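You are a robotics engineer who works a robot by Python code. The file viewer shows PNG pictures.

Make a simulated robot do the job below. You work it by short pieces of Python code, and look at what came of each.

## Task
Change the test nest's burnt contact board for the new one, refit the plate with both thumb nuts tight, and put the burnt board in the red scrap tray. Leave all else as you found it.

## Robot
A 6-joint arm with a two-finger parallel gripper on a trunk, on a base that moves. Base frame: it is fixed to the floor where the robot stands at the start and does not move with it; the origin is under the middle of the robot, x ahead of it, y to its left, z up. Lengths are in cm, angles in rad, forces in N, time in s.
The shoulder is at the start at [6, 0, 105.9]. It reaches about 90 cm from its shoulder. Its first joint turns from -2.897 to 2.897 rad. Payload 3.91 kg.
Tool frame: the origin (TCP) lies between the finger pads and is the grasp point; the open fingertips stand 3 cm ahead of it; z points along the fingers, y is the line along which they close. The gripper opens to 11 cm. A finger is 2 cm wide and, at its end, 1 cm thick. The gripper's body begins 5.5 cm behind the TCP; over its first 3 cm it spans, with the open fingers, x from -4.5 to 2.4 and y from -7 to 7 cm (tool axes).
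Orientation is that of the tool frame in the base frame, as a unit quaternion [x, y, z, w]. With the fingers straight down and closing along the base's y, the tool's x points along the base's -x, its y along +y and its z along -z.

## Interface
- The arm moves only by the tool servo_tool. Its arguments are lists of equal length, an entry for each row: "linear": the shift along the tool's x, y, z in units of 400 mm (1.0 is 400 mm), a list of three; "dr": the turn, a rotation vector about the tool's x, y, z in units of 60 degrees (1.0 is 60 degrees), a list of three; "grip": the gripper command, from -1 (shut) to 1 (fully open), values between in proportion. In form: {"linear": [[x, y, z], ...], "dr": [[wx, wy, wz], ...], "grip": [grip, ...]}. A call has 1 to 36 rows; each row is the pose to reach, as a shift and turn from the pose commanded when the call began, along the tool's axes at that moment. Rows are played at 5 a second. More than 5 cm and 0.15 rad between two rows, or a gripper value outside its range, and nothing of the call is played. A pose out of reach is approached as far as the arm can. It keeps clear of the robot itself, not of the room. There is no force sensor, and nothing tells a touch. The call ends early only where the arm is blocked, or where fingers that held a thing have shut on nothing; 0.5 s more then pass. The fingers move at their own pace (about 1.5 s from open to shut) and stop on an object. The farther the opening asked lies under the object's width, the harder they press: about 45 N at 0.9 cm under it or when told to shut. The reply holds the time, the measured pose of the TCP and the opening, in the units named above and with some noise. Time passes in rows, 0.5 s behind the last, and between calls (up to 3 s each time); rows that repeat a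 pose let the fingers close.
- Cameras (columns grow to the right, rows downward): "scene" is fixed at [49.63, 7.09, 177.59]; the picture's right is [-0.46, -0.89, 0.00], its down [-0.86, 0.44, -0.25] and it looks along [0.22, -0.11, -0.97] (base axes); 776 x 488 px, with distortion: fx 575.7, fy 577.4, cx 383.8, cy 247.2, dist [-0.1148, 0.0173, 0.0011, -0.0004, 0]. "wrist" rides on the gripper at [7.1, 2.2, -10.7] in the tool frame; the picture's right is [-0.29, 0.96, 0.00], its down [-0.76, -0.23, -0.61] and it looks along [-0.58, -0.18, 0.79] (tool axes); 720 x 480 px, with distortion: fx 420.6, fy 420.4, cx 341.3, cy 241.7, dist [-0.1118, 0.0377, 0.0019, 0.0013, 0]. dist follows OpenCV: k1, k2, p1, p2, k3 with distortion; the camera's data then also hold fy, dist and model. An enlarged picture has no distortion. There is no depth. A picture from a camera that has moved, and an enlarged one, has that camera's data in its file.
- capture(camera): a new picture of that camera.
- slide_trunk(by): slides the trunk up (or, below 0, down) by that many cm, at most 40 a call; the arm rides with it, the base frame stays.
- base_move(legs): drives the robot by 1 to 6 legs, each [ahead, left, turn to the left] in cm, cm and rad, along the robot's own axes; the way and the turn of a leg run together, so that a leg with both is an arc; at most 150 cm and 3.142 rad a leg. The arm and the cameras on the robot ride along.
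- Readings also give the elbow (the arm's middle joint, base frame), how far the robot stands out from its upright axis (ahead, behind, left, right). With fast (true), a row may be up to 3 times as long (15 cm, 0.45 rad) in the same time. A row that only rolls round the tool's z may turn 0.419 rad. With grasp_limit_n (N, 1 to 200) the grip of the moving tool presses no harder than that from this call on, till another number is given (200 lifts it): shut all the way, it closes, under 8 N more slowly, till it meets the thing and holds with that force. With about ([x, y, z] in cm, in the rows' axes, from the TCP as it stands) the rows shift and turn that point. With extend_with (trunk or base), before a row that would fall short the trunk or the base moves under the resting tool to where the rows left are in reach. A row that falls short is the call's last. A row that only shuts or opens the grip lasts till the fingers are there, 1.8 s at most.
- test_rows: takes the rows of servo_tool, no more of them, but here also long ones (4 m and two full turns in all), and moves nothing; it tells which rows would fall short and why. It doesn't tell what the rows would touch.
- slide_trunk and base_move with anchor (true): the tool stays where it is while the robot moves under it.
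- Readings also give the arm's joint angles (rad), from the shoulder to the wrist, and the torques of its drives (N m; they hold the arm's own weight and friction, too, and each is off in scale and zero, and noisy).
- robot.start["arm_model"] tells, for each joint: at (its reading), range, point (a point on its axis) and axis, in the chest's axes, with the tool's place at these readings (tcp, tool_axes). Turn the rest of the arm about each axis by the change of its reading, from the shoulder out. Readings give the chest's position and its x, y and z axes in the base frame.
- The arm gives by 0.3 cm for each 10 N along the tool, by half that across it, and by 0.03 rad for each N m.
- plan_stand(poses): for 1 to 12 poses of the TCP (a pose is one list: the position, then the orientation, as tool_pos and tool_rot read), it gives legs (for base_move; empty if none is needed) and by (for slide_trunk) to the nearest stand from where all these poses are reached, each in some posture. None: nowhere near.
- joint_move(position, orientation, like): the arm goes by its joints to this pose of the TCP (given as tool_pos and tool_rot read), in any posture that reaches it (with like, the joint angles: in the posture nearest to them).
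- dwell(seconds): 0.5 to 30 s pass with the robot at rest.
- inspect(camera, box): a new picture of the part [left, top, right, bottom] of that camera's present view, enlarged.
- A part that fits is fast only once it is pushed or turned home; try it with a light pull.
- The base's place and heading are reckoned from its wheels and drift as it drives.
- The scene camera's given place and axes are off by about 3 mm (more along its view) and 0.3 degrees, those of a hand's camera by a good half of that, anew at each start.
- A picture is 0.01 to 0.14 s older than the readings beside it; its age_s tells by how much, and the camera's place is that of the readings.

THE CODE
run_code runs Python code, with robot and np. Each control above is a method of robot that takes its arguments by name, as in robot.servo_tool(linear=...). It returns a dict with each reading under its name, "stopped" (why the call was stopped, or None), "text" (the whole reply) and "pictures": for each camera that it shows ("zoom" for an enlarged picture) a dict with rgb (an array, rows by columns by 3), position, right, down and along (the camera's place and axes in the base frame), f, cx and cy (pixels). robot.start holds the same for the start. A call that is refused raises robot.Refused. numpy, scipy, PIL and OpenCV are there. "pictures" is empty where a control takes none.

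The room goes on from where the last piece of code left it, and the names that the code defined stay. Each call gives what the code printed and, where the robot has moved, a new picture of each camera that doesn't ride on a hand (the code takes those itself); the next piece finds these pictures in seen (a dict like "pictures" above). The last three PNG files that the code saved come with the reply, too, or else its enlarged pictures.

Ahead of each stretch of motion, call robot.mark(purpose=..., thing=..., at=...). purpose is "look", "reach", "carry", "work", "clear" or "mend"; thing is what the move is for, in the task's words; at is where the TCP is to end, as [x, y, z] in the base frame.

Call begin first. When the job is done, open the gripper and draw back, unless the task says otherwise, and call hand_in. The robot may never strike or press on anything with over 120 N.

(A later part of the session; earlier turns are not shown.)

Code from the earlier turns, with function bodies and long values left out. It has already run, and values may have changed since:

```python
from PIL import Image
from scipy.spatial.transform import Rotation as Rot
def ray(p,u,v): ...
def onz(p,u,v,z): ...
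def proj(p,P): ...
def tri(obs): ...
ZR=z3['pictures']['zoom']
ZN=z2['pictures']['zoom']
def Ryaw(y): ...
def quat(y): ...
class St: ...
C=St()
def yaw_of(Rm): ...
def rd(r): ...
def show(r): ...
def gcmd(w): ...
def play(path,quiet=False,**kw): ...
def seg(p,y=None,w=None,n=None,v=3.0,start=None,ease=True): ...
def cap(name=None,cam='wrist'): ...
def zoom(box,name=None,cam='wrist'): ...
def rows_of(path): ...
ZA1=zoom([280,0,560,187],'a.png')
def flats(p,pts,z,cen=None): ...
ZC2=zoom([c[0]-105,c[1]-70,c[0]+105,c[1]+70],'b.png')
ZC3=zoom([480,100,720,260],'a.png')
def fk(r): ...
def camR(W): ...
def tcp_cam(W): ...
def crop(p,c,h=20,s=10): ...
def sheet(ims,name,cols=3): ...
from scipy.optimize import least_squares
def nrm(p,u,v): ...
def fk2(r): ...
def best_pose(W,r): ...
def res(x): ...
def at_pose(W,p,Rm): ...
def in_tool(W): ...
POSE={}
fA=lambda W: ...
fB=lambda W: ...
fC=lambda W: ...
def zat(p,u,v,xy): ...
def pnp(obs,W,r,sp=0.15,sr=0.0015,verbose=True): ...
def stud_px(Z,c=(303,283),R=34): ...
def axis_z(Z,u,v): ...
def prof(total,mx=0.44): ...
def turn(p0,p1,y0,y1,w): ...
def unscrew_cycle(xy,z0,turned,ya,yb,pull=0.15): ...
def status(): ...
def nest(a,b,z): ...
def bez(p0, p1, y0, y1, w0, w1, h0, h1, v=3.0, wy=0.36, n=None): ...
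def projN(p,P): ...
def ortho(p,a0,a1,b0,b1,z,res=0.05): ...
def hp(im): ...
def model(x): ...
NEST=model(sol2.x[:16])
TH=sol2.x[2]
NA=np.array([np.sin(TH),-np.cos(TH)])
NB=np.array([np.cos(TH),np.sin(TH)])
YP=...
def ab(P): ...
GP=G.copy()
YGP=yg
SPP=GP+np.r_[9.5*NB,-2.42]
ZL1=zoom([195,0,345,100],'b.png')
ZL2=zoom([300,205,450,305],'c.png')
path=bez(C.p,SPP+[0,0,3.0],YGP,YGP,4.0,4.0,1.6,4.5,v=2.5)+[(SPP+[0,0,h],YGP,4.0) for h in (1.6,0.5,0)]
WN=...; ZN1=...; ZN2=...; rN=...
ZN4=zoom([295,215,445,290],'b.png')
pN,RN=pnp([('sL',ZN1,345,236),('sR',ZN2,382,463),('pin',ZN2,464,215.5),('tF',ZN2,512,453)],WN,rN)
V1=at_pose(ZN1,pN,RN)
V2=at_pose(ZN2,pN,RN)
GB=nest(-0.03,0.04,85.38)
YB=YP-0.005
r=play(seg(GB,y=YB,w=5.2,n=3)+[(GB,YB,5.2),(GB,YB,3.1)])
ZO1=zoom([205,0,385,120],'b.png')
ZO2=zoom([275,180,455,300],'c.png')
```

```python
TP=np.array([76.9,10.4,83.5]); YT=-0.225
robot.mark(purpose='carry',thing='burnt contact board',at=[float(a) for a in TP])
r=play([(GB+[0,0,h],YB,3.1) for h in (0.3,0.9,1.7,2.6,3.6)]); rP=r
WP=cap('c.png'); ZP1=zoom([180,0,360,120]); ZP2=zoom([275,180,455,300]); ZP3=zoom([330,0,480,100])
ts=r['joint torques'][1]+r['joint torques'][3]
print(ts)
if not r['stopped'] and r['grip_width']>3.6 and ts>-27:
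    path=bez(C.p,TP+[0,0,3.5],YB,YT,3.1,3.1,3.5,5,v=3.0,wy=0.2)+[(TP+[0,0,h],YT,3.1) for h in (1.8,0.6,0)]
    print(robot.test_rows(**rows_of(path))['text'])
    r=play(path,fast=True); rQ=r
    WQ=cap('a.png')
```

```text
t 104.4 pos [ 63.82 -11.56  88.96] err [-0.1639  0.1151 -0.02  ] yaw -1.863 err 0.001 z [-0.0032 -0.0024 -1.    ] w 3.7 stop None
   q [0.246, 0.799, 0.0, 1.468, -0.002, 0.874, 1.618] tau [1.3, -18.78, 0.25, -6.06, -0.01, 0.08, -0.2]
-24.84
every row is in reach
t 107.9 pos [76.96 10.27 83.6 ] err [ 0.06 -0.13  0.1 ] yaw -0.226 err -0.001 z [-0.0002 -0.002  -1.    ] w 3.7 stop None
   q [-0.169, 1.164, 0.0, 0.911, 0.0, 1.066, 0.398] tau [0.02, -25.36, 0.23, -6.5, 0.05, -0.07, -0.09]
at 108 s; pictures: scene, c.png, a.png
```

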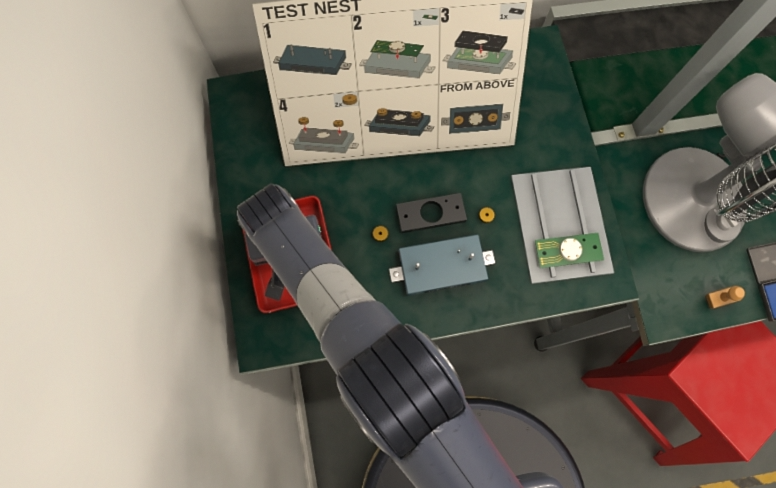

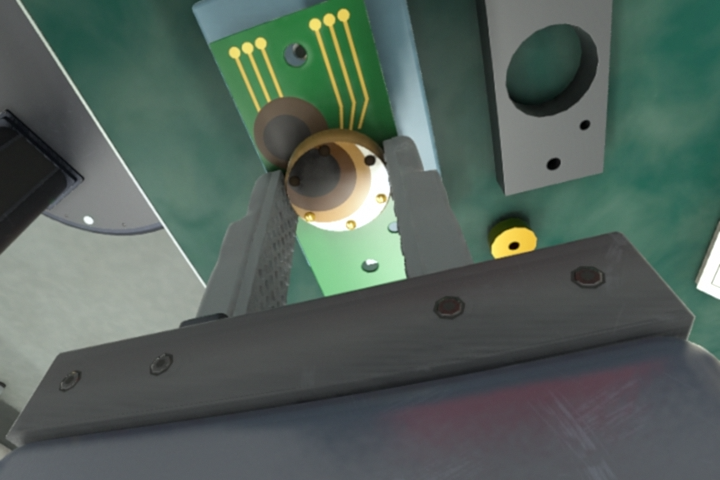

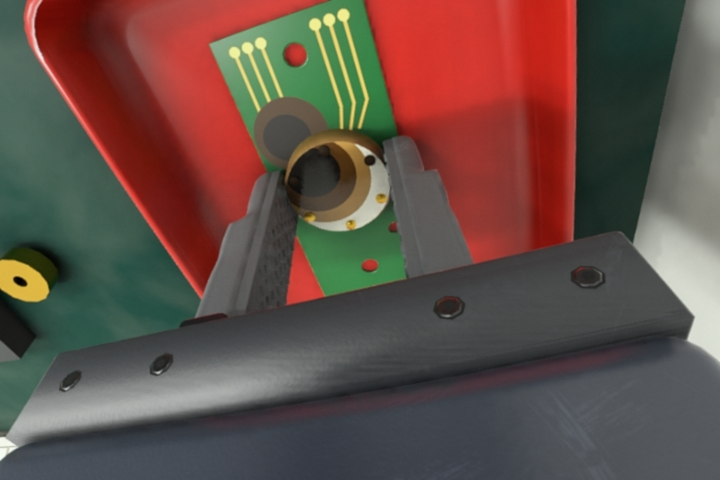

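```python
SZ1=zoom([365,185,505,300],'a.png',cam='scene'); SZ2=zoom([505,208,635,290],'b.png',cam='scene')
VC3=at_pose(ZC3,*POSE['C'])
BM=dict(hL=(-4.585,0),hR=(4.585,0),pin=(2.89,1.487),FL=(-5.765,2.48),NL=(-5.765,-2.48),NR=(5.765,-2.48),FR=(5.765,2.48))
def fit_flat(obs,x0,zprior=None):
    def pts(x,n):
        a=np.array([np.sin(x[3]),-np.cos(x[3]),0]);b=np.array([np.cos(x[3]),np.sin(x[3]),0]); return x[:3]+a*BM[n][0]+b*BM[n][1]
    def f(x):
        out=[] if zprior is None else [(x[2]-zprior[0])/zprior[1]]
        for n,V,u,v in obs: out+=list((proj(V,pts(x,n))-[u,v])/V['f']/0.001)
        return out
    s=least_squares(f,x0); print('fit',s.x,'max res',np.abs(s.fun).max()); return s.x
xb=fit_flat([('hL',VC3,277,240),('hR',VC3,678,322),('pin',VC3,662,244),('FL',VC3,294,110),('NL',VC3,159,331),('NR',VC3,637,423)],[56,-32.7,81.2,-0.35])
xs=fit_flat([('hL',ZR,263,350),('hR',ZR,454,327),('pin',ZR,413,300),('FL',ZR,229,301),('FR',ZR,468,274),('NR',ZR,490,375),('NL',ZR,249,404)],[56,-32.7,81.2,-0.35],(81.25,0.01))
print(onz(ZN,555,198,85.3)-NEST['sR'],onz(ZN,243,254,85.3)-NEST['sL'])
```

```text
fit [ 56.1595 -32.6753  81.3973  -0.3482] max res 1.6804782418995559
fit [ 56.092  -32.6948  81.2501  -0.3535] max res 0.45149287824347845
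[-0.0016  0.0586 -0.0024] [ 0.0317  0.0629 -0.0024]
at 108 s; pictures: a.png, b.png
```

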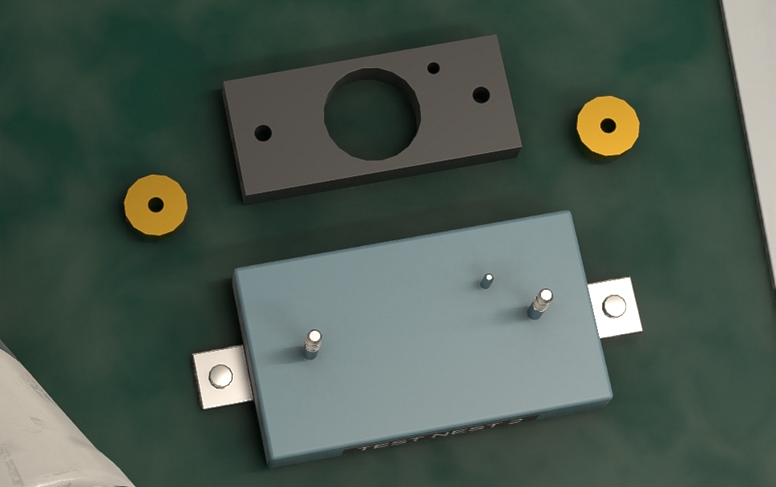

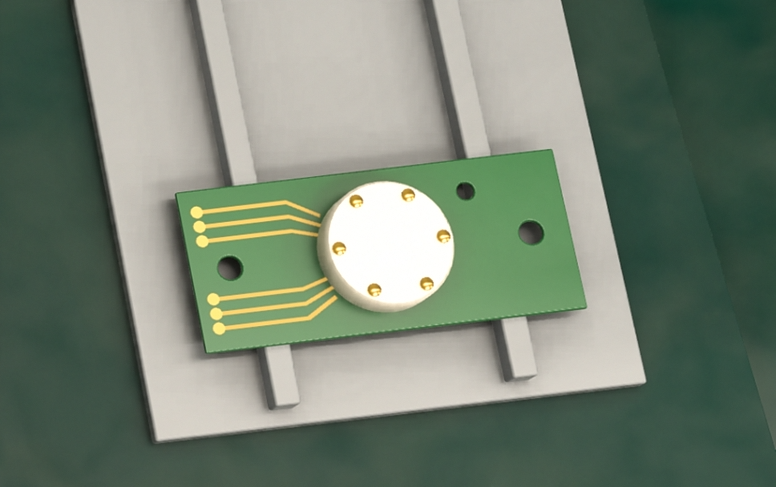

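```python
TP[2]=83.33
r=play([(TP,YT,3.1)])
robot.mark(purpose='clear',thing='burnt contact board',at=[float(a) for a in TP+[0,0,3]])
r=play([(TP,YT,5.2),(TP,YT,5.2),(TP+[0,0,1],YT,5.2),(TP+[0,0,3],YT,5.2)])
NBP=np.array([56.12,-32.68,84.36]); YNB=-0.351-np.pi/2
robot.mark(purpose='reach',thing='new contact board',at=[float(a) for a in NBP])
path=bez(C.p,NBP+[0,0,2.8],YT,YNB,5.2,5.2,9,7,v=4.5,wy=0.2)
print([np.round(a[0],1).tolist() for a in path])
r=play(path,fast=True); rR=r
WR=cap('a.png'); ZR1=zoom([215,0,395,120],'b.png'); ZR2=zoom([275,150,455,270],'c.png')
```

```text
t 108.3 pos [76.97 10.3  83.57] err [ 0.07 -0.1   0.24] yaw -0.228 err -0.003 z [-0.0002 -0.002  -1.    ] w 3.7 stop None
   q [-0.171, 1.166, 0.0, 0.909, -0.002, 1.066, 0.4] tau [0.8, -21.97, 0.35, -6.27, -0.08, -0.04, -0.14]
t 109.8 pos [76.79 10.48 86.38] err [-0.11  0.08  0.05] yaw -0.228 err -0.003 z [-0.0005 -0.004  -1.    ] w 5.17 stop None
   q [-0.175, 1.119, 0.0, 0.908, -0.002, 1.115, 0.403] tau [1.22, -24.58, 0.04, -6.5, 0.02, 0.05, -0.19]
[[76.5, 9.5, 88.4], [75.5, 7.4, 89.9], [74.1, 4.6, 91.0], [72.6, 1.6, 91.7], [71.0, -1.8, 92.2], [69.2, -5.5, 92.6], [67.4, -9.4, 92.7], [65.6, -12.9, 92.7], [63.9, -16.4, 92.6], [62.2, -20.1, 92.2], [60.5, -23.6, 91.7], [59.0, -26.6, 91.1], [57.7, -29.3, 90.2], [56.7, -31.6, 89.0], [56.1, -32.7, 87.2]]
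t 113.9 pos [ 55.99 -32.65  87.31] err [-0.13  0.03  0.15] yaw -1.921 err 0.001 z [ 0.  0. -1.] w 5.17 stop None
   q [0.703, 0.883, 0.0, 1.372, 0.002, 0.885, 1.216] tau [0.51, -19.97, 0.08, -5.92, -0.01, 0.05, -0.13]
at 114 s; pictures: scene, a.png, b.png, c.png
```

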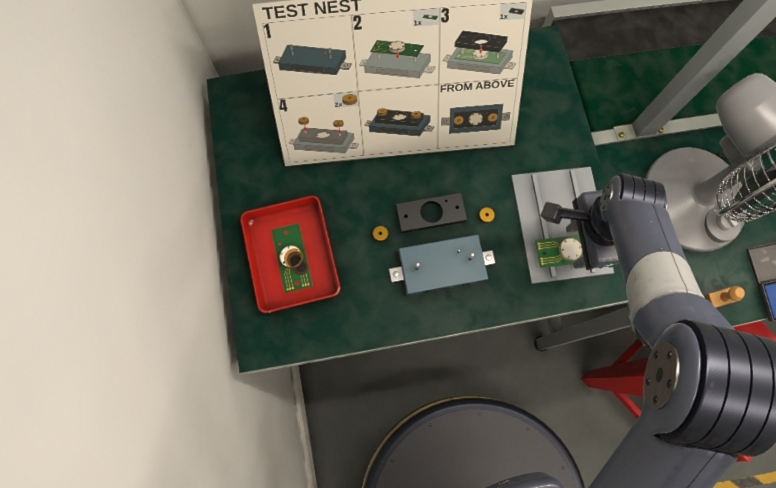

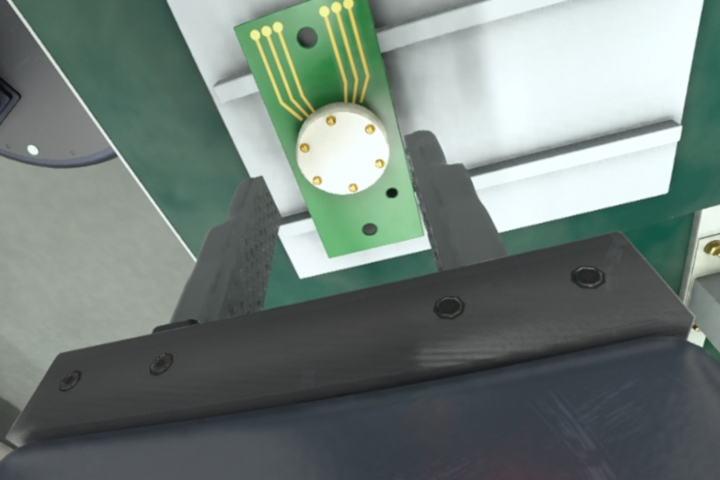

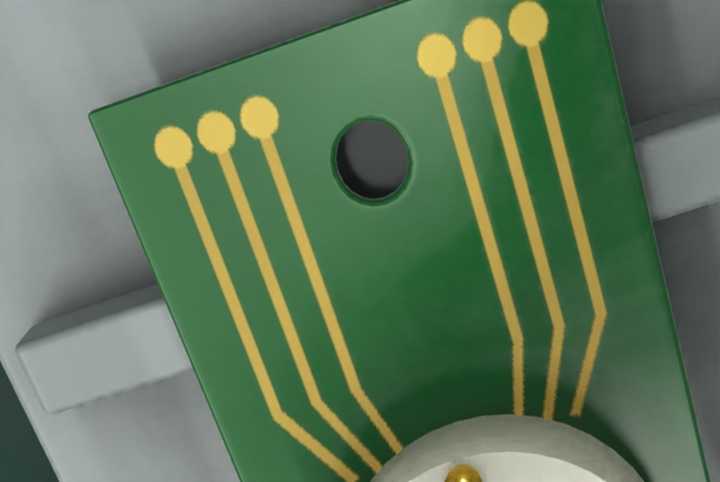

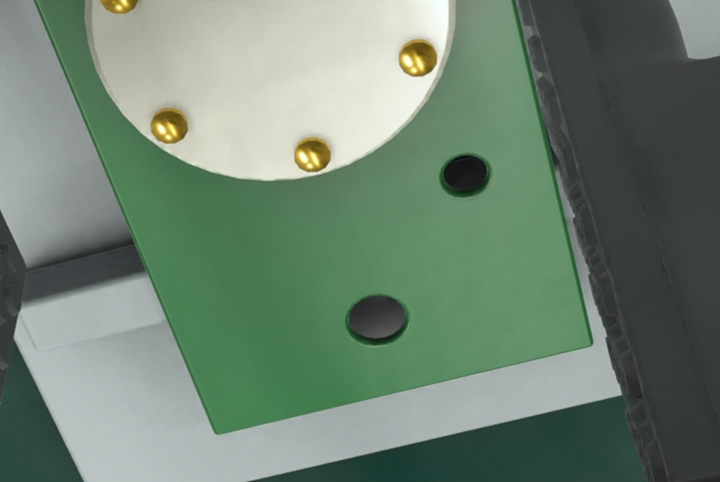

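```python
def rel(Z): return at_pose(Z,np.zeros(3),Ryaw(-np.pi/2))
def relfit(obs,z=-5,zp=None): return fit_flat([(n,rel(Z),u,v) for n,Z,u,v in obs],[0,0,z,0.],zp)
xN=relfit([('NL',ZN1,88,116),('hL',ZN1,366,162),('hR',ZN2,366,310),('pin',ZN2,453,169),('NR',ZN2,207,424),('FR',ZN2,579,336)])
xR=relfit([('NL',ZR1,89,114),('hL',ZR1,372,161.5),('hR',ZR2,377.3,319.5),('pin',ZR2,465.3,175),('NR',ZR2,217,435),('FR',ZR2,593,345)])
xO=relfit([('NL',ZO1,35,180),('hL',ZO1,367,229),('hR',ZO2,379,344)])
A=Rot.from_rotvec([0,0,C.y+np.pi/2]).as_matrix()
G=C.p+A@np.r_[xR[:2],0]+[0,0,xR[2]+3.16]; yg=C.y+xR[3]
print(G,yg)
r=play(seg(G,y=yg,n=3)+[(G,yg,5.2),(G,yg,3.1)]); rS=r
WS=cap('a.png'); ZS1=zoom([205,0,385,120],'b.png'); ZS2=zoom([275,180,455,300],'c.png')
```

```text
fit [ 0.0473 -0.0992 -6.1877 -0.0048] max res 0.8635135442520553
fit [ 0.1685 -0.0556 -5.8787 -0.0008] max res 0.8375893535369789
fit [ 0.0187  0.0027 -3.1208  0.0052] max res 0.7752346835026629
[ 56.2591 -32.7902  84.4413] -1.9226135914062423
t 115.7 pos [ 56.17 -32.78  84.44] err [-0.0891  0.0102 -0.0013] yaw -1.921 err 0.002 z [ 0.  0. -1.] w 3.67 stop None
   q [0.703, 0.942, 0.0, 1.361, 0.002, 0.838, 1.216] tau [0.64, -20.56, 0.29, -5.76, -0.01, 0.1, -0.11]
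at 116 s; pictures: scene, a.png, b.png, c.png
```

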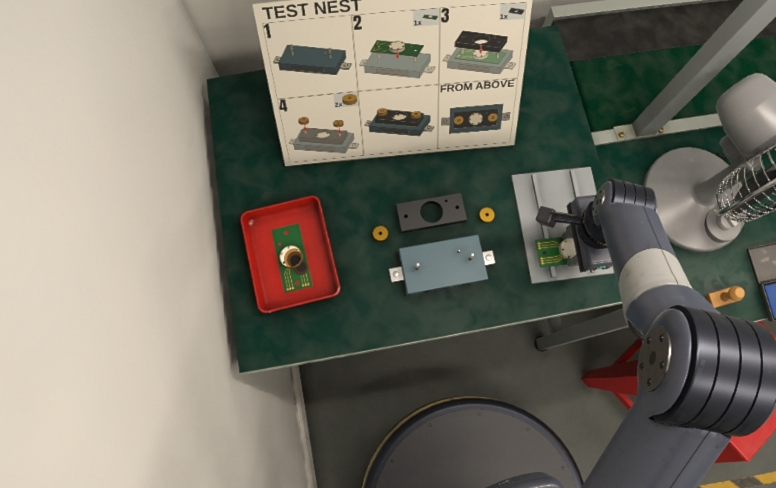

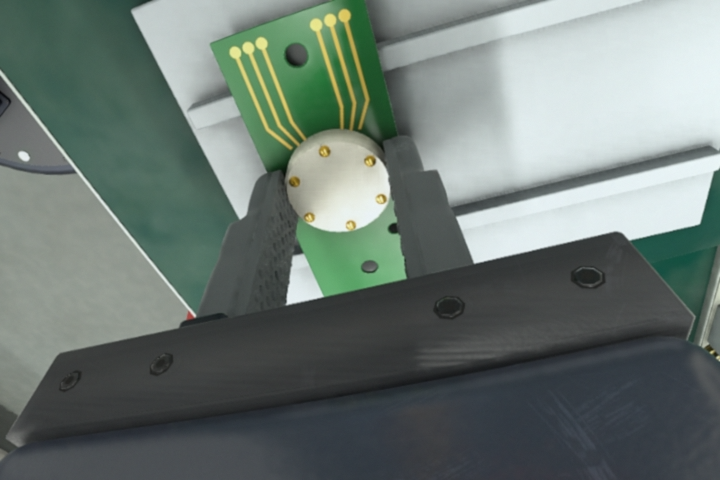

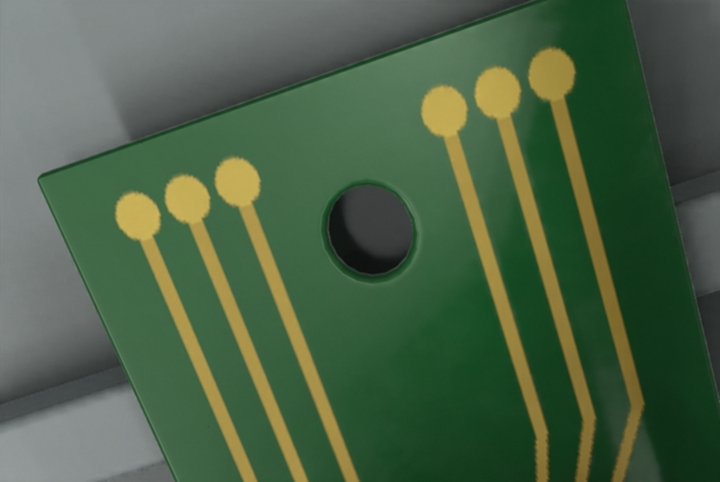

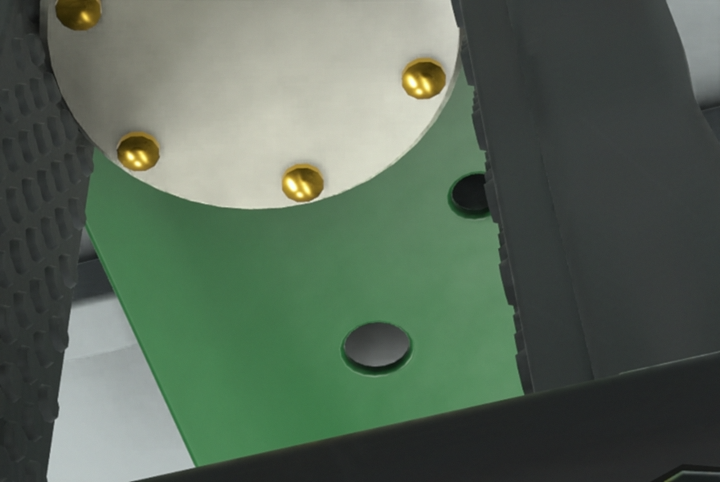

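```python
xS=relfit([('NL',ZS1,37,179),('hL',ZS1,370.5,231.5),('hR',ZS2,376.8,348.3)])
H=nest(-0.03,0.04,88.8); yh=YP-xS[3]
robot.mark(purpose='carry',thing='new contact board',at=[float(a) for a in nest(0,0,85.4)])
up=C.p+[0,0,1.2]
path=[(C.p+[0,0,0.4],C.y,3.1),(up,C.y,3.1)]+bez(up,H+[0,0,1.0],C.y,yh,3.1,3.1,7,2.5,v=3.0)+[(H+[0,0,0.3],yh,3.1),(H,yh,3.1)]
print([np.round(ab(a[0]),1).tolist() for a in path])
r=play(path); rT=r
WT=cap('a.png'); ZT1=zoom([236,15,356,95],'b.png'); ZT2=zoom([310,210,430,290],'c.png')
```

```text
fit [ 0.0172 -0.0101 -3.0697 -0.0016] max res 0.4172394298451499
[[22.4, -1.4, 84.8], [22.4, -1.4, 85.6], [22.0, -1.3, 87.2], [20.6, -1.2, 88.7], [18.5, -1.1, 89.8], [16.0, -1.0, 90.5], [13.5, -0.8, 91.0], [10.6, -0.6, 91.3], [7.9, -0.5, 91.4], [5.4, -0.3, 91.4], [3.1, -0.2, 91.1], [1.2, -0.0, 90.7], [-0.0, 0.0, 89.8], [-0.0, 0.0, 89.1], [-0.0, 0.0, 88.8]]
t 119.7 pos [ 63.8  -11.76  88.77] err [-0.1839 -0.0849 -0.03  ] yaw -1.862 err -0.004 z [-0.0016 -0.0012 -1.    ] w 3.67 stop None
   q [0.246, 0.805, 0.0, 1.466, -0.003, 0.873, 1.616] tau [0.87, -18.96, 0.36, -5.64, 0.07, -0.08, -0.19]
at 120 s; pictures: scene, a.png, b.png, c.png
```

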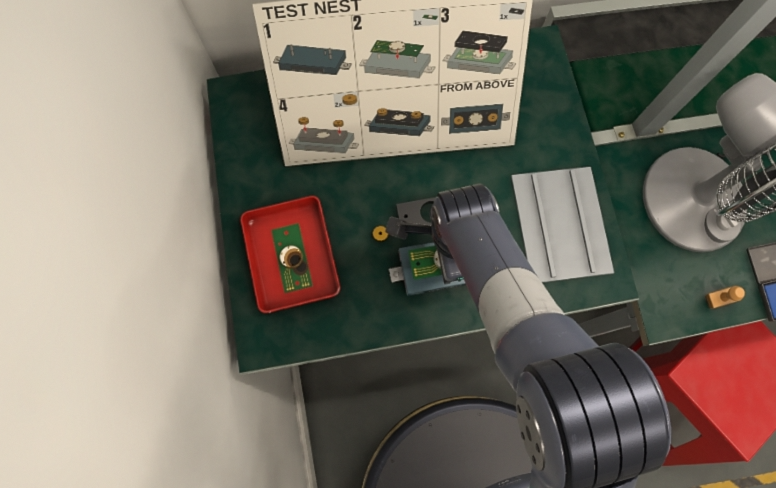

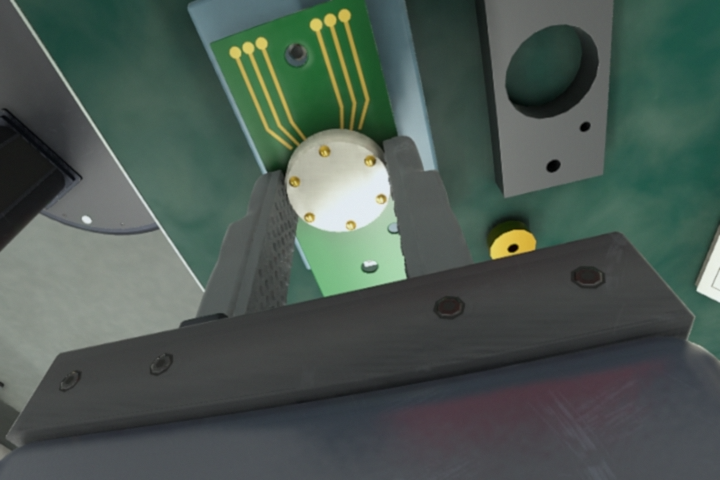

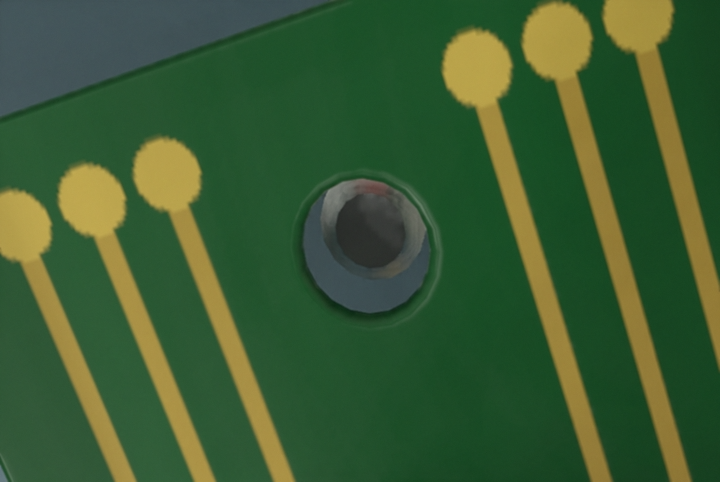

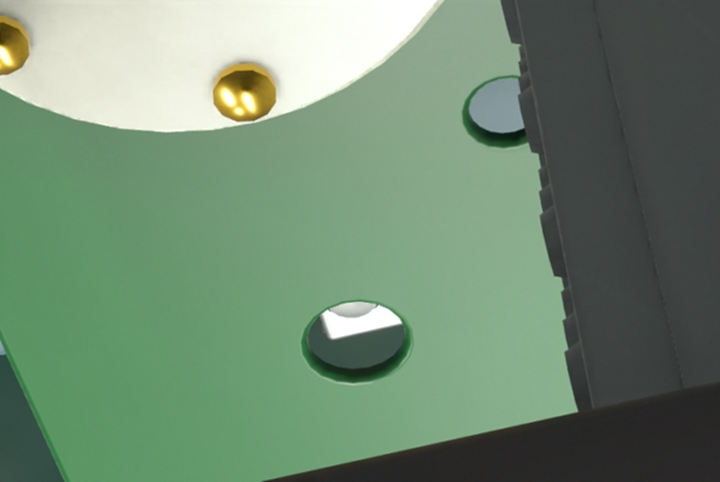

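```python
pT,RTt=pnp([('sL',ZT1,371,230),('tN',ZT2,328,340.5),('sR',ZT2,350.5,296)],WT,rT)
xT=relfit([('hL',ZT1,366.5,249),('hR',ZT2,357,342)],zp=(-3.07,0.02))
def held_pts(x,p,Rm,dz=0):
    a=np.array([np.sin(x[3]),-np.cos(x[3]),0]);b=np.array([np.cos(x[3]),np.sin(x[3]),0]); M=Rm@Ryaw(-np.pi/2).T
    return {n:ab(p+M@(x[:3]+a*BM[n][0]+b*BM[n][1]+[0,0,dz])) for n in('hL','hR','pin')}
print(held_pts(xT,pT,RTt))
```

```text
pnp [ 63.9468 -11.683   88.8551] vs cmd [-0.0371 -0.0079  0.0551] yaw -1.8588 z [-0.0031 -0.002  -1.    ] res [ 0.5  0.1  0.2  0.5 -0.4  0.7 -0.4  0.1  0.2 -0.9  0.4  0.5]
fit [ 0.0188 -0.0063 -3.0665 -0.0014] max res 0.3046946891145389
{'hL': array([-4.582 ,  0.0215, 85.7759]), 'hR': array([ 4.588 ,  0.0146, 85.8013]), 'pin': array([ 2.8941,  1.5029, 85.793 ])}
at 120 s; pictures: none, as the robot has not moved
```

```python
B=H.copy(); B[2]=85.27
r=play([(np.r_[H[:2],z],yh,3.1) for z in (88.5,88.15,87.6,86.9,86.4,85.9,85.5,85.27)]); rU=r
WU=cap('a.png'); ZU1=zoom([205,0,385,120],'b.png'); ZU2=zoom([275,180,455,300],'c.png')
```

```text
t 121.6 pos [ 63.99 -11.79  85.34] err [ 0.0061 -0.1149  0.07  ] yaw -1.862 err -0.004 z [-0.0016 -0.0012 -1.    ] w 3.67 stop None
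   q [0.248, 0.874, 0.0, 1.47, -0.003, 0.798, 1.616] tau [1.01, -18.8, 0.27, -4.91, 0.15, -0.14, -0.17]
at 122 s; pictures: scene, a.png, b.png, c.png
```

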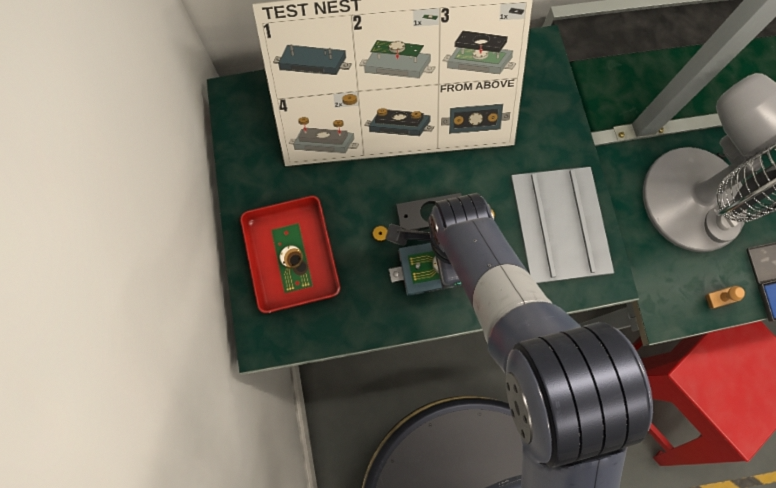

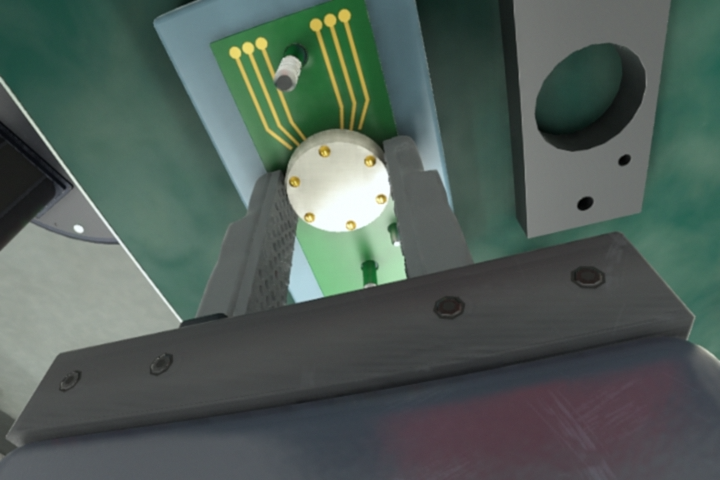

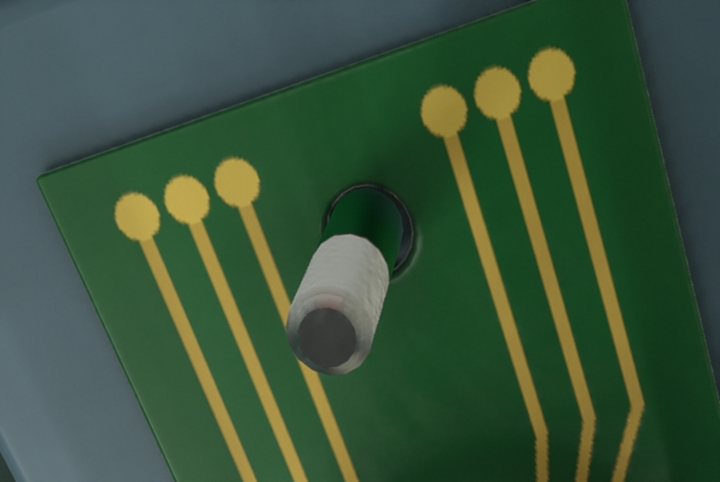

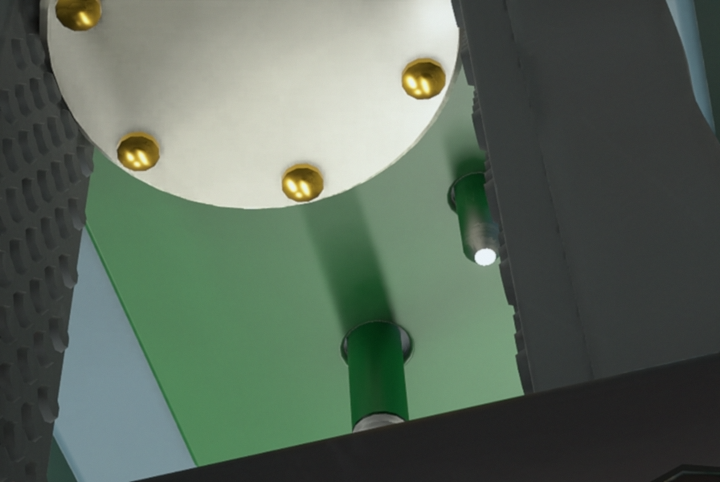

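```python
pU,RU=pnp([('sL',ZU1,327,337.5),('pin',ZU2,484.7,256.7)],WU,rU)
VU=at_pose(WU,pU,RU)
xp=fit_flat([('pin',VU,624.5,160),('hR',VU,585,203),('NR',VU,527,237),('FR',VU,640,212)],[73,-14.3,81.5,TH],(81.53,0.05))
xp2=fit_flat([('hL',SZ1,263,133),('hR',SZ1,481.5,95),('pin',SZ1,433.5,68)],[73,-14.3,81.5,TH],(81.53,0.01))
print(SPP,YGP+np.pi/2)
robot.mark(purpose='clear',thing='new contact board',at=[float(a) for a in B+[0,0,3]])
r=play([(B,yh,5.2),(B,yh,5.2),(B+[0,0,1],yh,5.3),(B+[0,0,3],yh,5.6)]); rV=r
WV=cap('c.png')
PG=np.r_[0.5*(xp[:2]+SPP[:2])+[0.03,0.0],SPP[2]]
robot.mark(purpose='reach',thing='plate',at=[float(a) for a in PG])
if np.linalg.norm(xp[:2]-SPP[:2])<0.3:
    path=bez(C.p,PG+[0,0,2.5],yh,YGP,5.6,6.4,1.5,3.5)+[(PG+[0,0,h],YGP,6.4) for h in (1.3,0.4,0,0)]+[(PG,YGP,4.0)]
    r=play(path); rW=r
    WW=cap('a.png'); ZW1=zoom([195,0,345,100],'b.png'); ZW2=zoom([300,205,450,305])
    sheet([Image.fromarray(z['rgb']) for z in (ZW1,ZW2)],'b.png',2)
```

```text
pnp [ 63.9434 -11.7063  85.4025] vs cmd [-0.0405 -0.0312  0.1325] yaw -1.8599 z [-0.0023 -0.0017 -1.    ] res [-0.2  0.3  0.3  0.1 -0.1  0.4 -0.3  0.1  0.4 -0.2]
fit [ 73.1358 -14.362   81.5391  -0.3027] max res 0.6415881936890002
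fit [ 73.1455 -14.3724  81.53    -0.293 ] max res 0.28553001482750745
[ 73.077 -14.299  83.16 ] -0.28898390175418
t 123.0 pos [ 63.89 -11.86  88.19] err [-0.0939 -0.1849 -0.08  ] yaw -1.862 err -0.004 z [-0.0016 -0.0012 -1.    ] w 5.6 stop None
   q [0.248, 0.815, 0.0, 1.468, -0.005, 0.86, 1.616] tau [1.13, -18.97, 0.36, -5.29, 0.02, 0.03, -0.18]
t 125.5 pos [ 73.17 -14.32  83.3 ] err [0.0336 0.0105 0.14  ] yaw -1.862 err -0.002 z [ 0.  0. -1.] w 4.92 stop None
   q [0.253, 1.103, 0.0, 1.058, -0.002, 0.981, 1.609] tau [1.65, -22.3, 0.17, -4.93, -0.17, 0.17, -0.2]
at 126 s; pictures: scene, c.png, a.png, b.png
```

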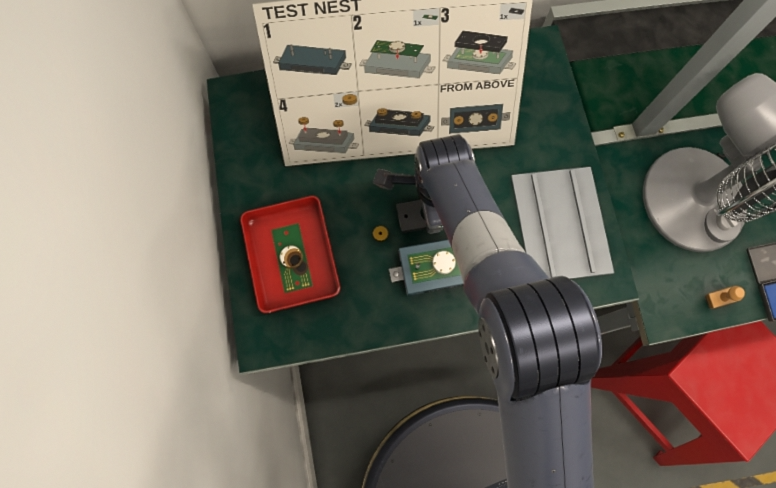

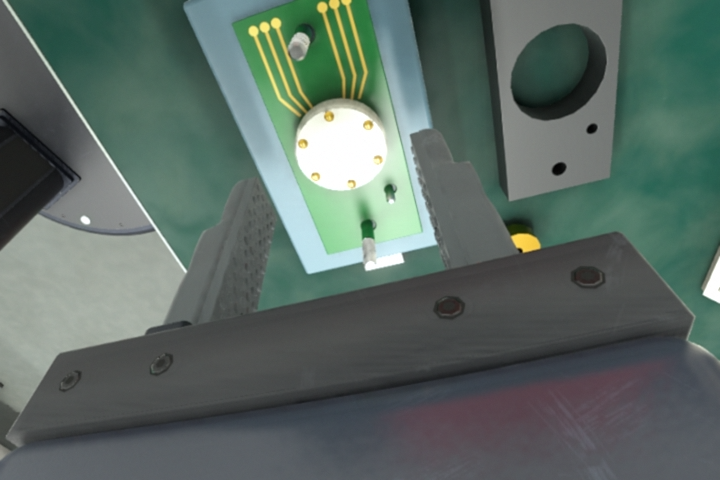

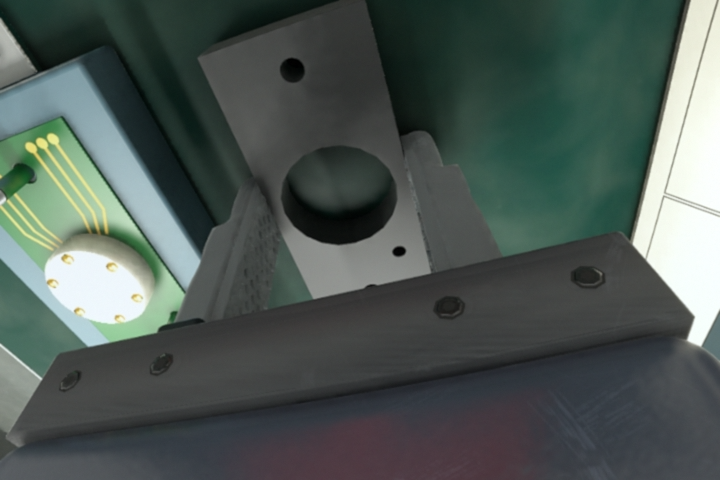

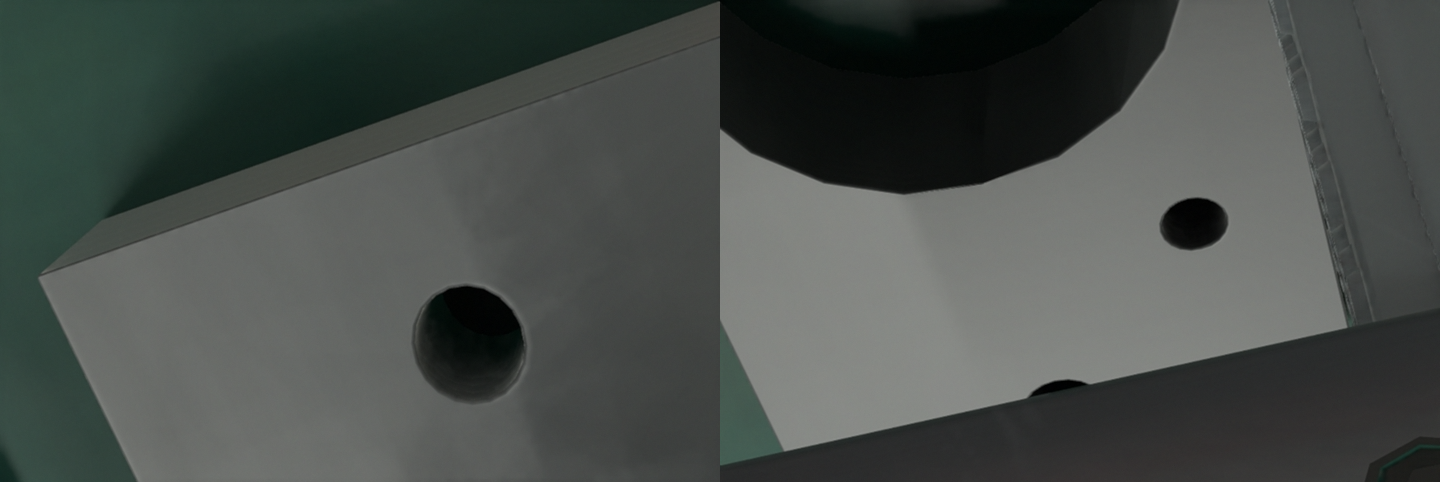

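```python
xW=relfit([('NL',ZW1,38,276),('hL',ZW1,470.5,344.5),('pin',ZW2,474,223.5)],z=-1.7)
xL=relfit([('NL',ZL1,38,255),('hL',ZL1,470.5,325),('pin',ZL2,468.5,212)],z=-1.7)
VU2=at_pose(ZU2,pU,RU);VU1=at_pose(ZU1,pU,RU)
NEST['b1']=onz(VU2,138,151,83.3);NEST['b2']=onz(VU2,302.5,183,83.3);NEST['b3']=onz(VU2,423.5,78.5,83.3);NEST['cNL']=onz(VU1,36,180,82.33)
yh=YP-xW[3]; A=Rot.from_rotvec([0,0,yh+np.pi/2]).as_matrix()
H=nest(0.02,0.04,85.3+0.3+1.6-xW[2]-0.06)-A@np.r_[xW[:2],0]; print(ab(H))
robot.mark(purpose='carry',thing='plate',at=[float(H[0]),float(H[1]),85.6])
up=C.p+[0,0,3]
path=[(C.p+[0,0,h],C.y,4.0) for h in (0.4,1.4,3)]+bez(up,H+[0,0,0.7],C.y,yh,4.0,4.0,6.5,1.5,v=2.6)+[(H+[0,0,0.2],yh,4.0),(H,yh,4.0)]
print([np.round(ab(a[0]),1).tolist() for a in path])
r=play(path); rX=r
WX=cap('a.png'); ZX1=zoom([195,0,345,100],'b.png'); ZX2=zoom([280,140,460,260],'c.png')
```

```text
fit [ 0.0191 -0.0919 -1.6536  0.0015] max res 0.7438754340068432
fit [ 0.0203  0.0009 -1.7142 -0.005 ] max res 0.23099696348088303
[-0.0719  0.021  88.7936]
[[-0.1, 9.6, 83.6], [-0.1, 9.6, 84.6], [-0.1, 9.6, 86.2], [-0.1, 9.4, 87.6], [-0.1, 8.6, 89.2], [-0.1, 6.9, 90.3], [-0.1, 4.8, 90.8], [-0.1, 2.7, 90.8], [-0.1, 1.0, 90.3], [-0.1, 0.0, 89.5], [-0.1, 0.0, 89.0], [-0.1, 0.0, 88.8]]
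t 128.5 pos [ 63.85 -11.69  88.97] err [-0.1276 -0.0605  0.1764] yaw -1.862 err -0.001 z [-0.0028  0.0004 -1.    ] w 4.92 stop None
   q [0.246, 0.803, 0.0, 1.47, -0.002, 0.871, 1.616] tau [0.3, -19.12, 0.2, -5.91, 0.0, 0.03, -0.13]
at 129 s; pictures: scene, a.png, b.png, c.png
```

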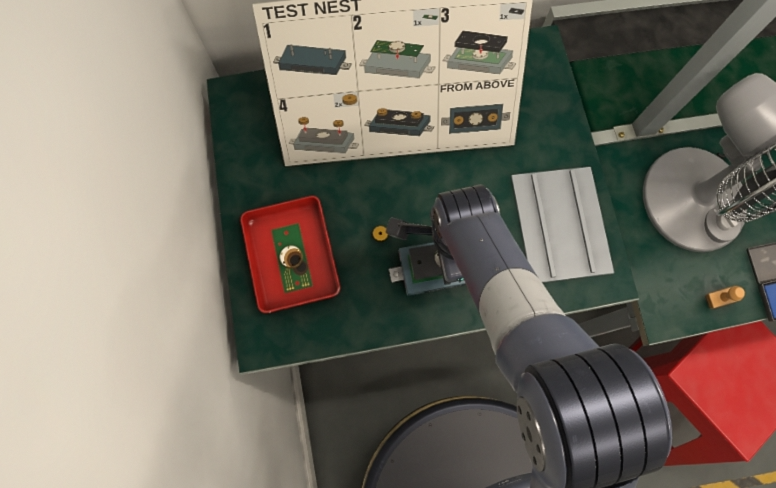

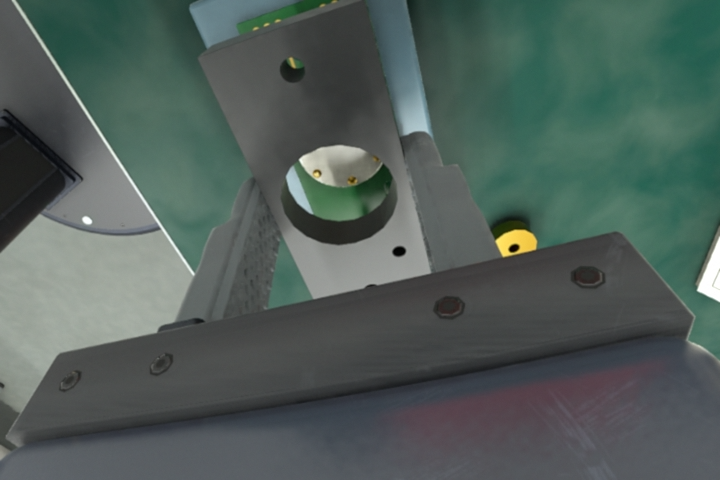

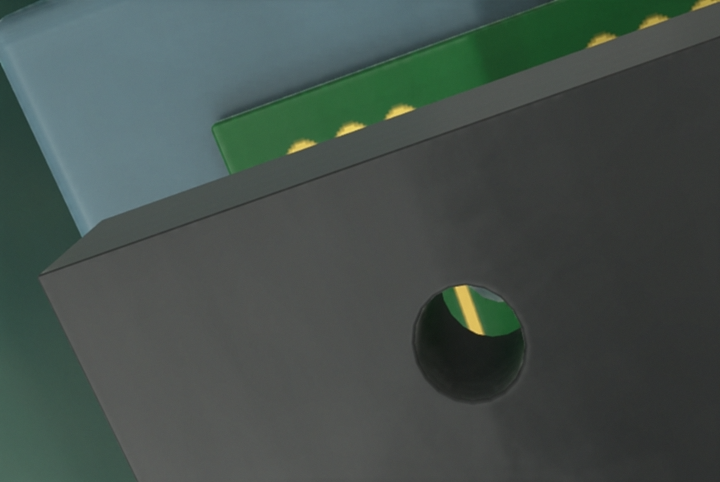

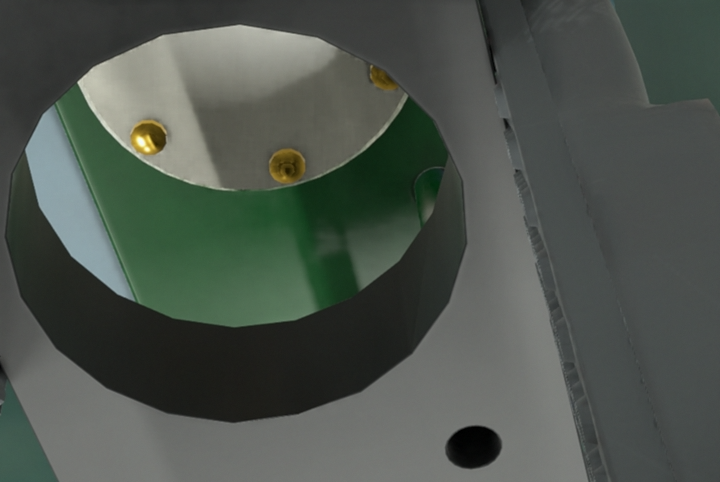

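```python
pX,RX=pnp([('cNL',ZX1,211,126),('b1',ZX2,148.5,137),('b2',ZX2,287,166)],WX,rX)
hp_=held_pts(xW,pX,RX,-1.6); print(hp_)
e=(hp_['hL']+hp_['hR'])[:2]/2; ey=(hp_['hR'][1]-hp_['hL'][1])/9.17; print(e,ey)
if np.abs(e).max()<0.2 and abs(ey)<0.012:
    xy=H[:2]-0.7*(e[0]*NA+e[1]*NB); zb=83.935-xW[2]-0.15
    r=play([(np.r_[xy,z],yh,4.0) for z in (88.6,88.3,87.8,87.1,86.6,86.2,85.75,zb)]); rY=r
    WY=cap('a.png'); ZY1=zoom([195,10,345,110],'b.png'); ZY2=zoom([300,205,450,305],'c.png')
```

```text
pnp [ 63.8546 -11.6362  88.8507] vs cmd [-0.1231 -0.0067  0.0571] yaw -1.8601 z [-0.0026 -0.001  -1.    ] res [-0.   0.3 -0.2  0.1  0.   0.2 -0.1  0.2 -0.2 -0.2  0.3 -0. ]
{'hL': array([-4.5179, -0.0874, 85.5892]), 'hR': array([ 4.6521, -0.079 , 85.6052]), 'pin': array([ 2.9558,  1.4065, 85.599 ])}
[ 0.0671 -0.0832] 0.0009243427491280564
t 130.4 pos [ 63.99 -11.59  86.95] err [-0.0568  0.011   1.5114] yaw -1.860 err 0.001 z [ 0.0012 -0.0016 -1.    ] w 4.92 stop None
   q [0.244, 0.848, 0.0, 1.466, -0.002, 0.826, 1.62] tau [1.56, -2.86, 0.25, -0.83, -0.42, -1.28, -0.07]
at 130 s; pictures: scene, a.png, b.png, c.png
```

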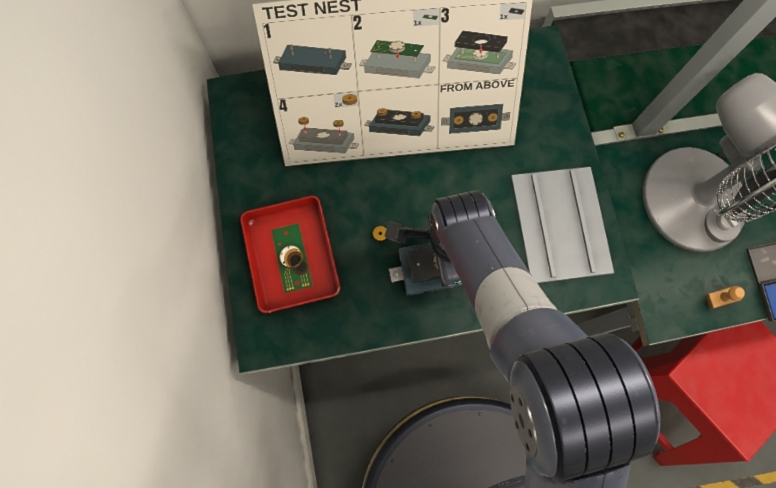

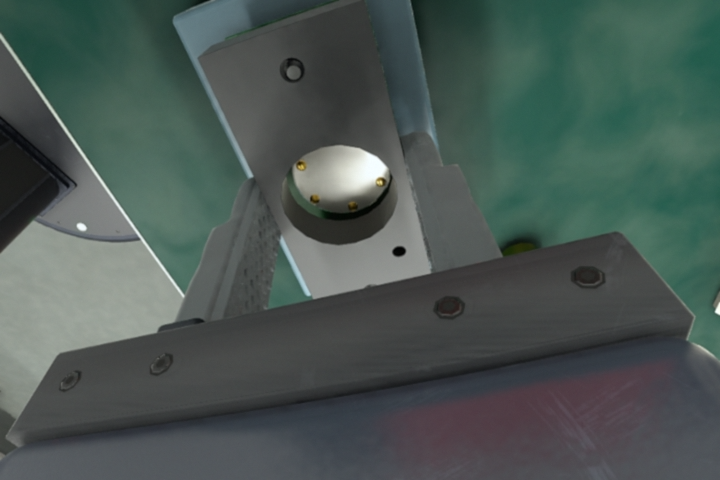

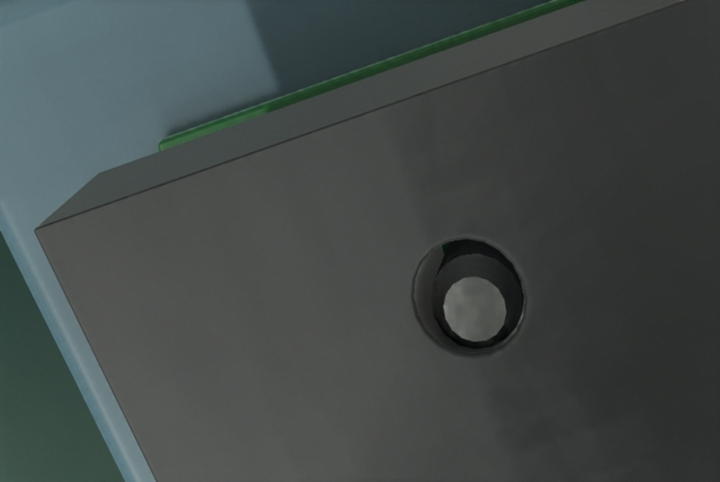

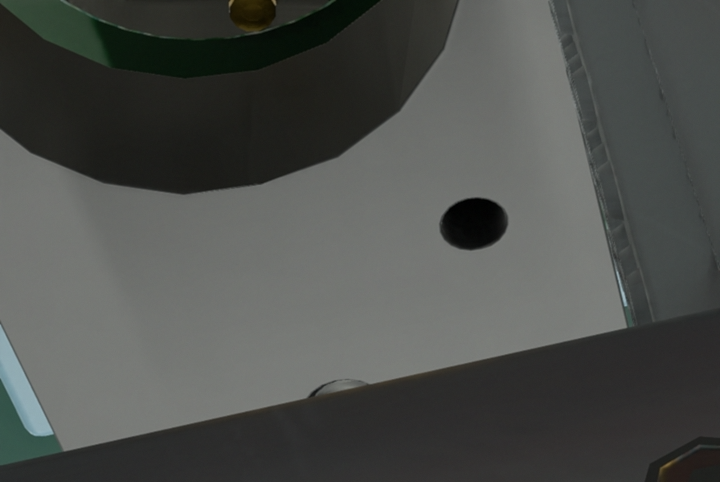

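```python
ZY3=zoom([280,140,460,260],'a.png')
pY,RY=pnp([('cNL',ZY1,158,142),('sL',ZY1,475,309.5),('b2',ZY2,252.5,11)],WY,rY)
print(held_pts(xW,pY,RY,-1.6))
V4=at_pose(ZN4,pN,RN)
print('thread start',zat(V4,354,193,NEST['sR']))
print('shank',np.linalg.norm(onz(V4,323,190,83.7)-onz(V4,384,186,83.7)))
Image.fromarray(np.clip(ZY1['rgb'][200:400,370:570].astype(float)*2,0,255).astype(np.uint8)).resize((800,800),Image.BICUBIC).save('b.png')
print(rY['text'])
```

```text
pnp [ 63.9332 -11.5296  86.9024] vs cmd [-0.1137  0.0714  1.4637] yaw -1.8601 z [-0.0009 -0.0022 -1.    ] res [-0.1 -0.  -0.4  0.2  1.5  0.5 -1.8  2.   1.9 -1.5 -0.6 -0.3]
{'hL': array([-4.6406, -0.0359, 83.6383]), 'hR': array([ 4.5294, -0.0276, 83.6596]), 'pin': array([ 2.8331,  1.4579, 83.6553])}
thread start [ 62.6436 -16.0901  83.6212]
shank 0.5966017853953923
t: 130.4
tool_pos: [63.99, -11.59, 86.95]
tool_rot: [0.802, 0.598, 0.0, 0.001]
grip_width: 4.92
joint angles: [0.244, 0.848, 0.0, 1.466, -0.002, 0.826, 1.62]
joint torques: [1.56, -2.86, 0.25, -0.83, -0.42, -1.28, -0.07]
elbow: [42.11, -6.18, 132.38]
joints allow a turn about the tool's z of: [1.396, -4.538]
trunk travel left (down, up): [-49.9, 9.1]
robot x, y, heading: [11.36, -0.29, 0.001]
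stands out: [59.1, 29.6, 29.6, 29.6]
chest position: [11.3, 0.1, 105.98]
chest axes: [[1.0, 0.001, 0.001], [-0.001, 1.0, -0.0007], [-0.001, 0.0007, 1.0]]
at 130 s; pictures: a.png, b.png
```

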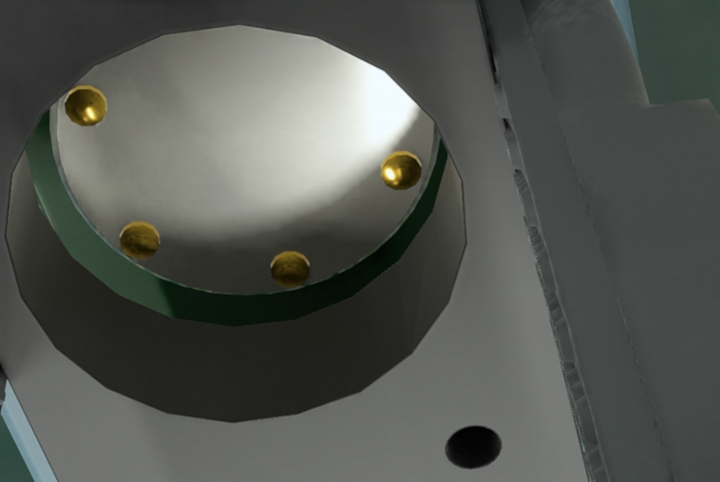

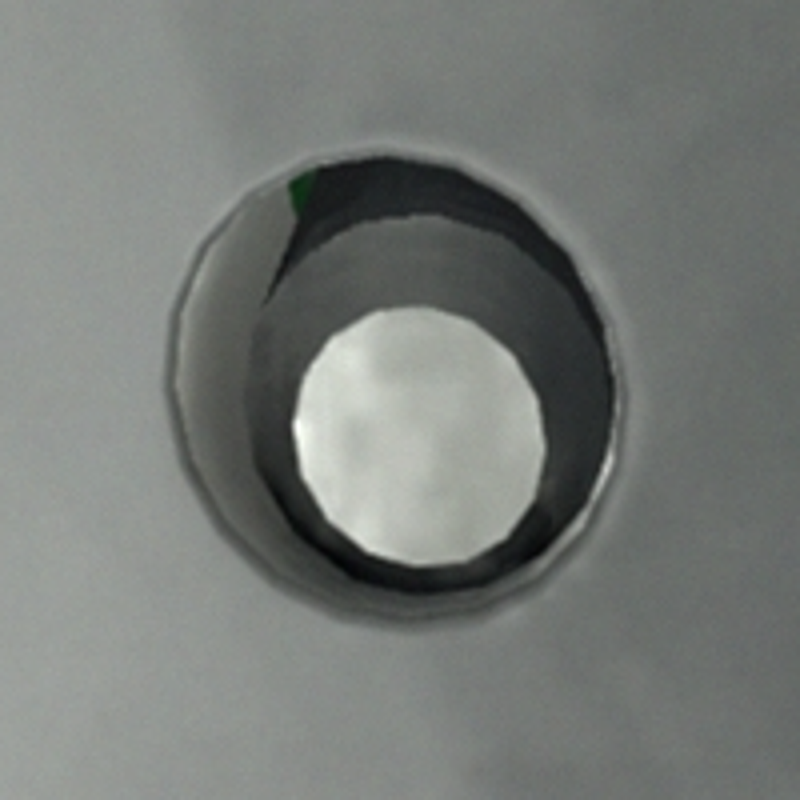

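```python
xy=C.p[:2]+0.08*NA
robot.mark(purpose='mend',thing='plate',at=[float(xy[0]),float(xy[1]),85.6])
r=play([(np.r_[C.p[:2]+0.04*NA,86.5],yh,4.0),(np.r_[xy,87.05],yh,4.0)]); rY=r
WY=cap(); ZY1=zoom([195,10,345,110],'b.png'); ZY2=zoom([300,205,450,305],'c.png'); ZY3=zoom([280,140,460,260],'a.png')
```

```text
t 131.2 pos [ 63.99 -11.83  87.09] err [-0.0341 -0.1523  0.04  ] yaw -1.862 err -0.001 z [ 0.0016  0.0012 -1.    ] w 4.92 stop None
   q [0.248, 0.838, 0.0, 1.47, 0.0, 0.834, 1.614] tau [1.25, -19.47, 0.35, -5.9, -0.24, -0.04, -0.1]
at 131 s; pictures: scene, b.png, c.png, a.png
```

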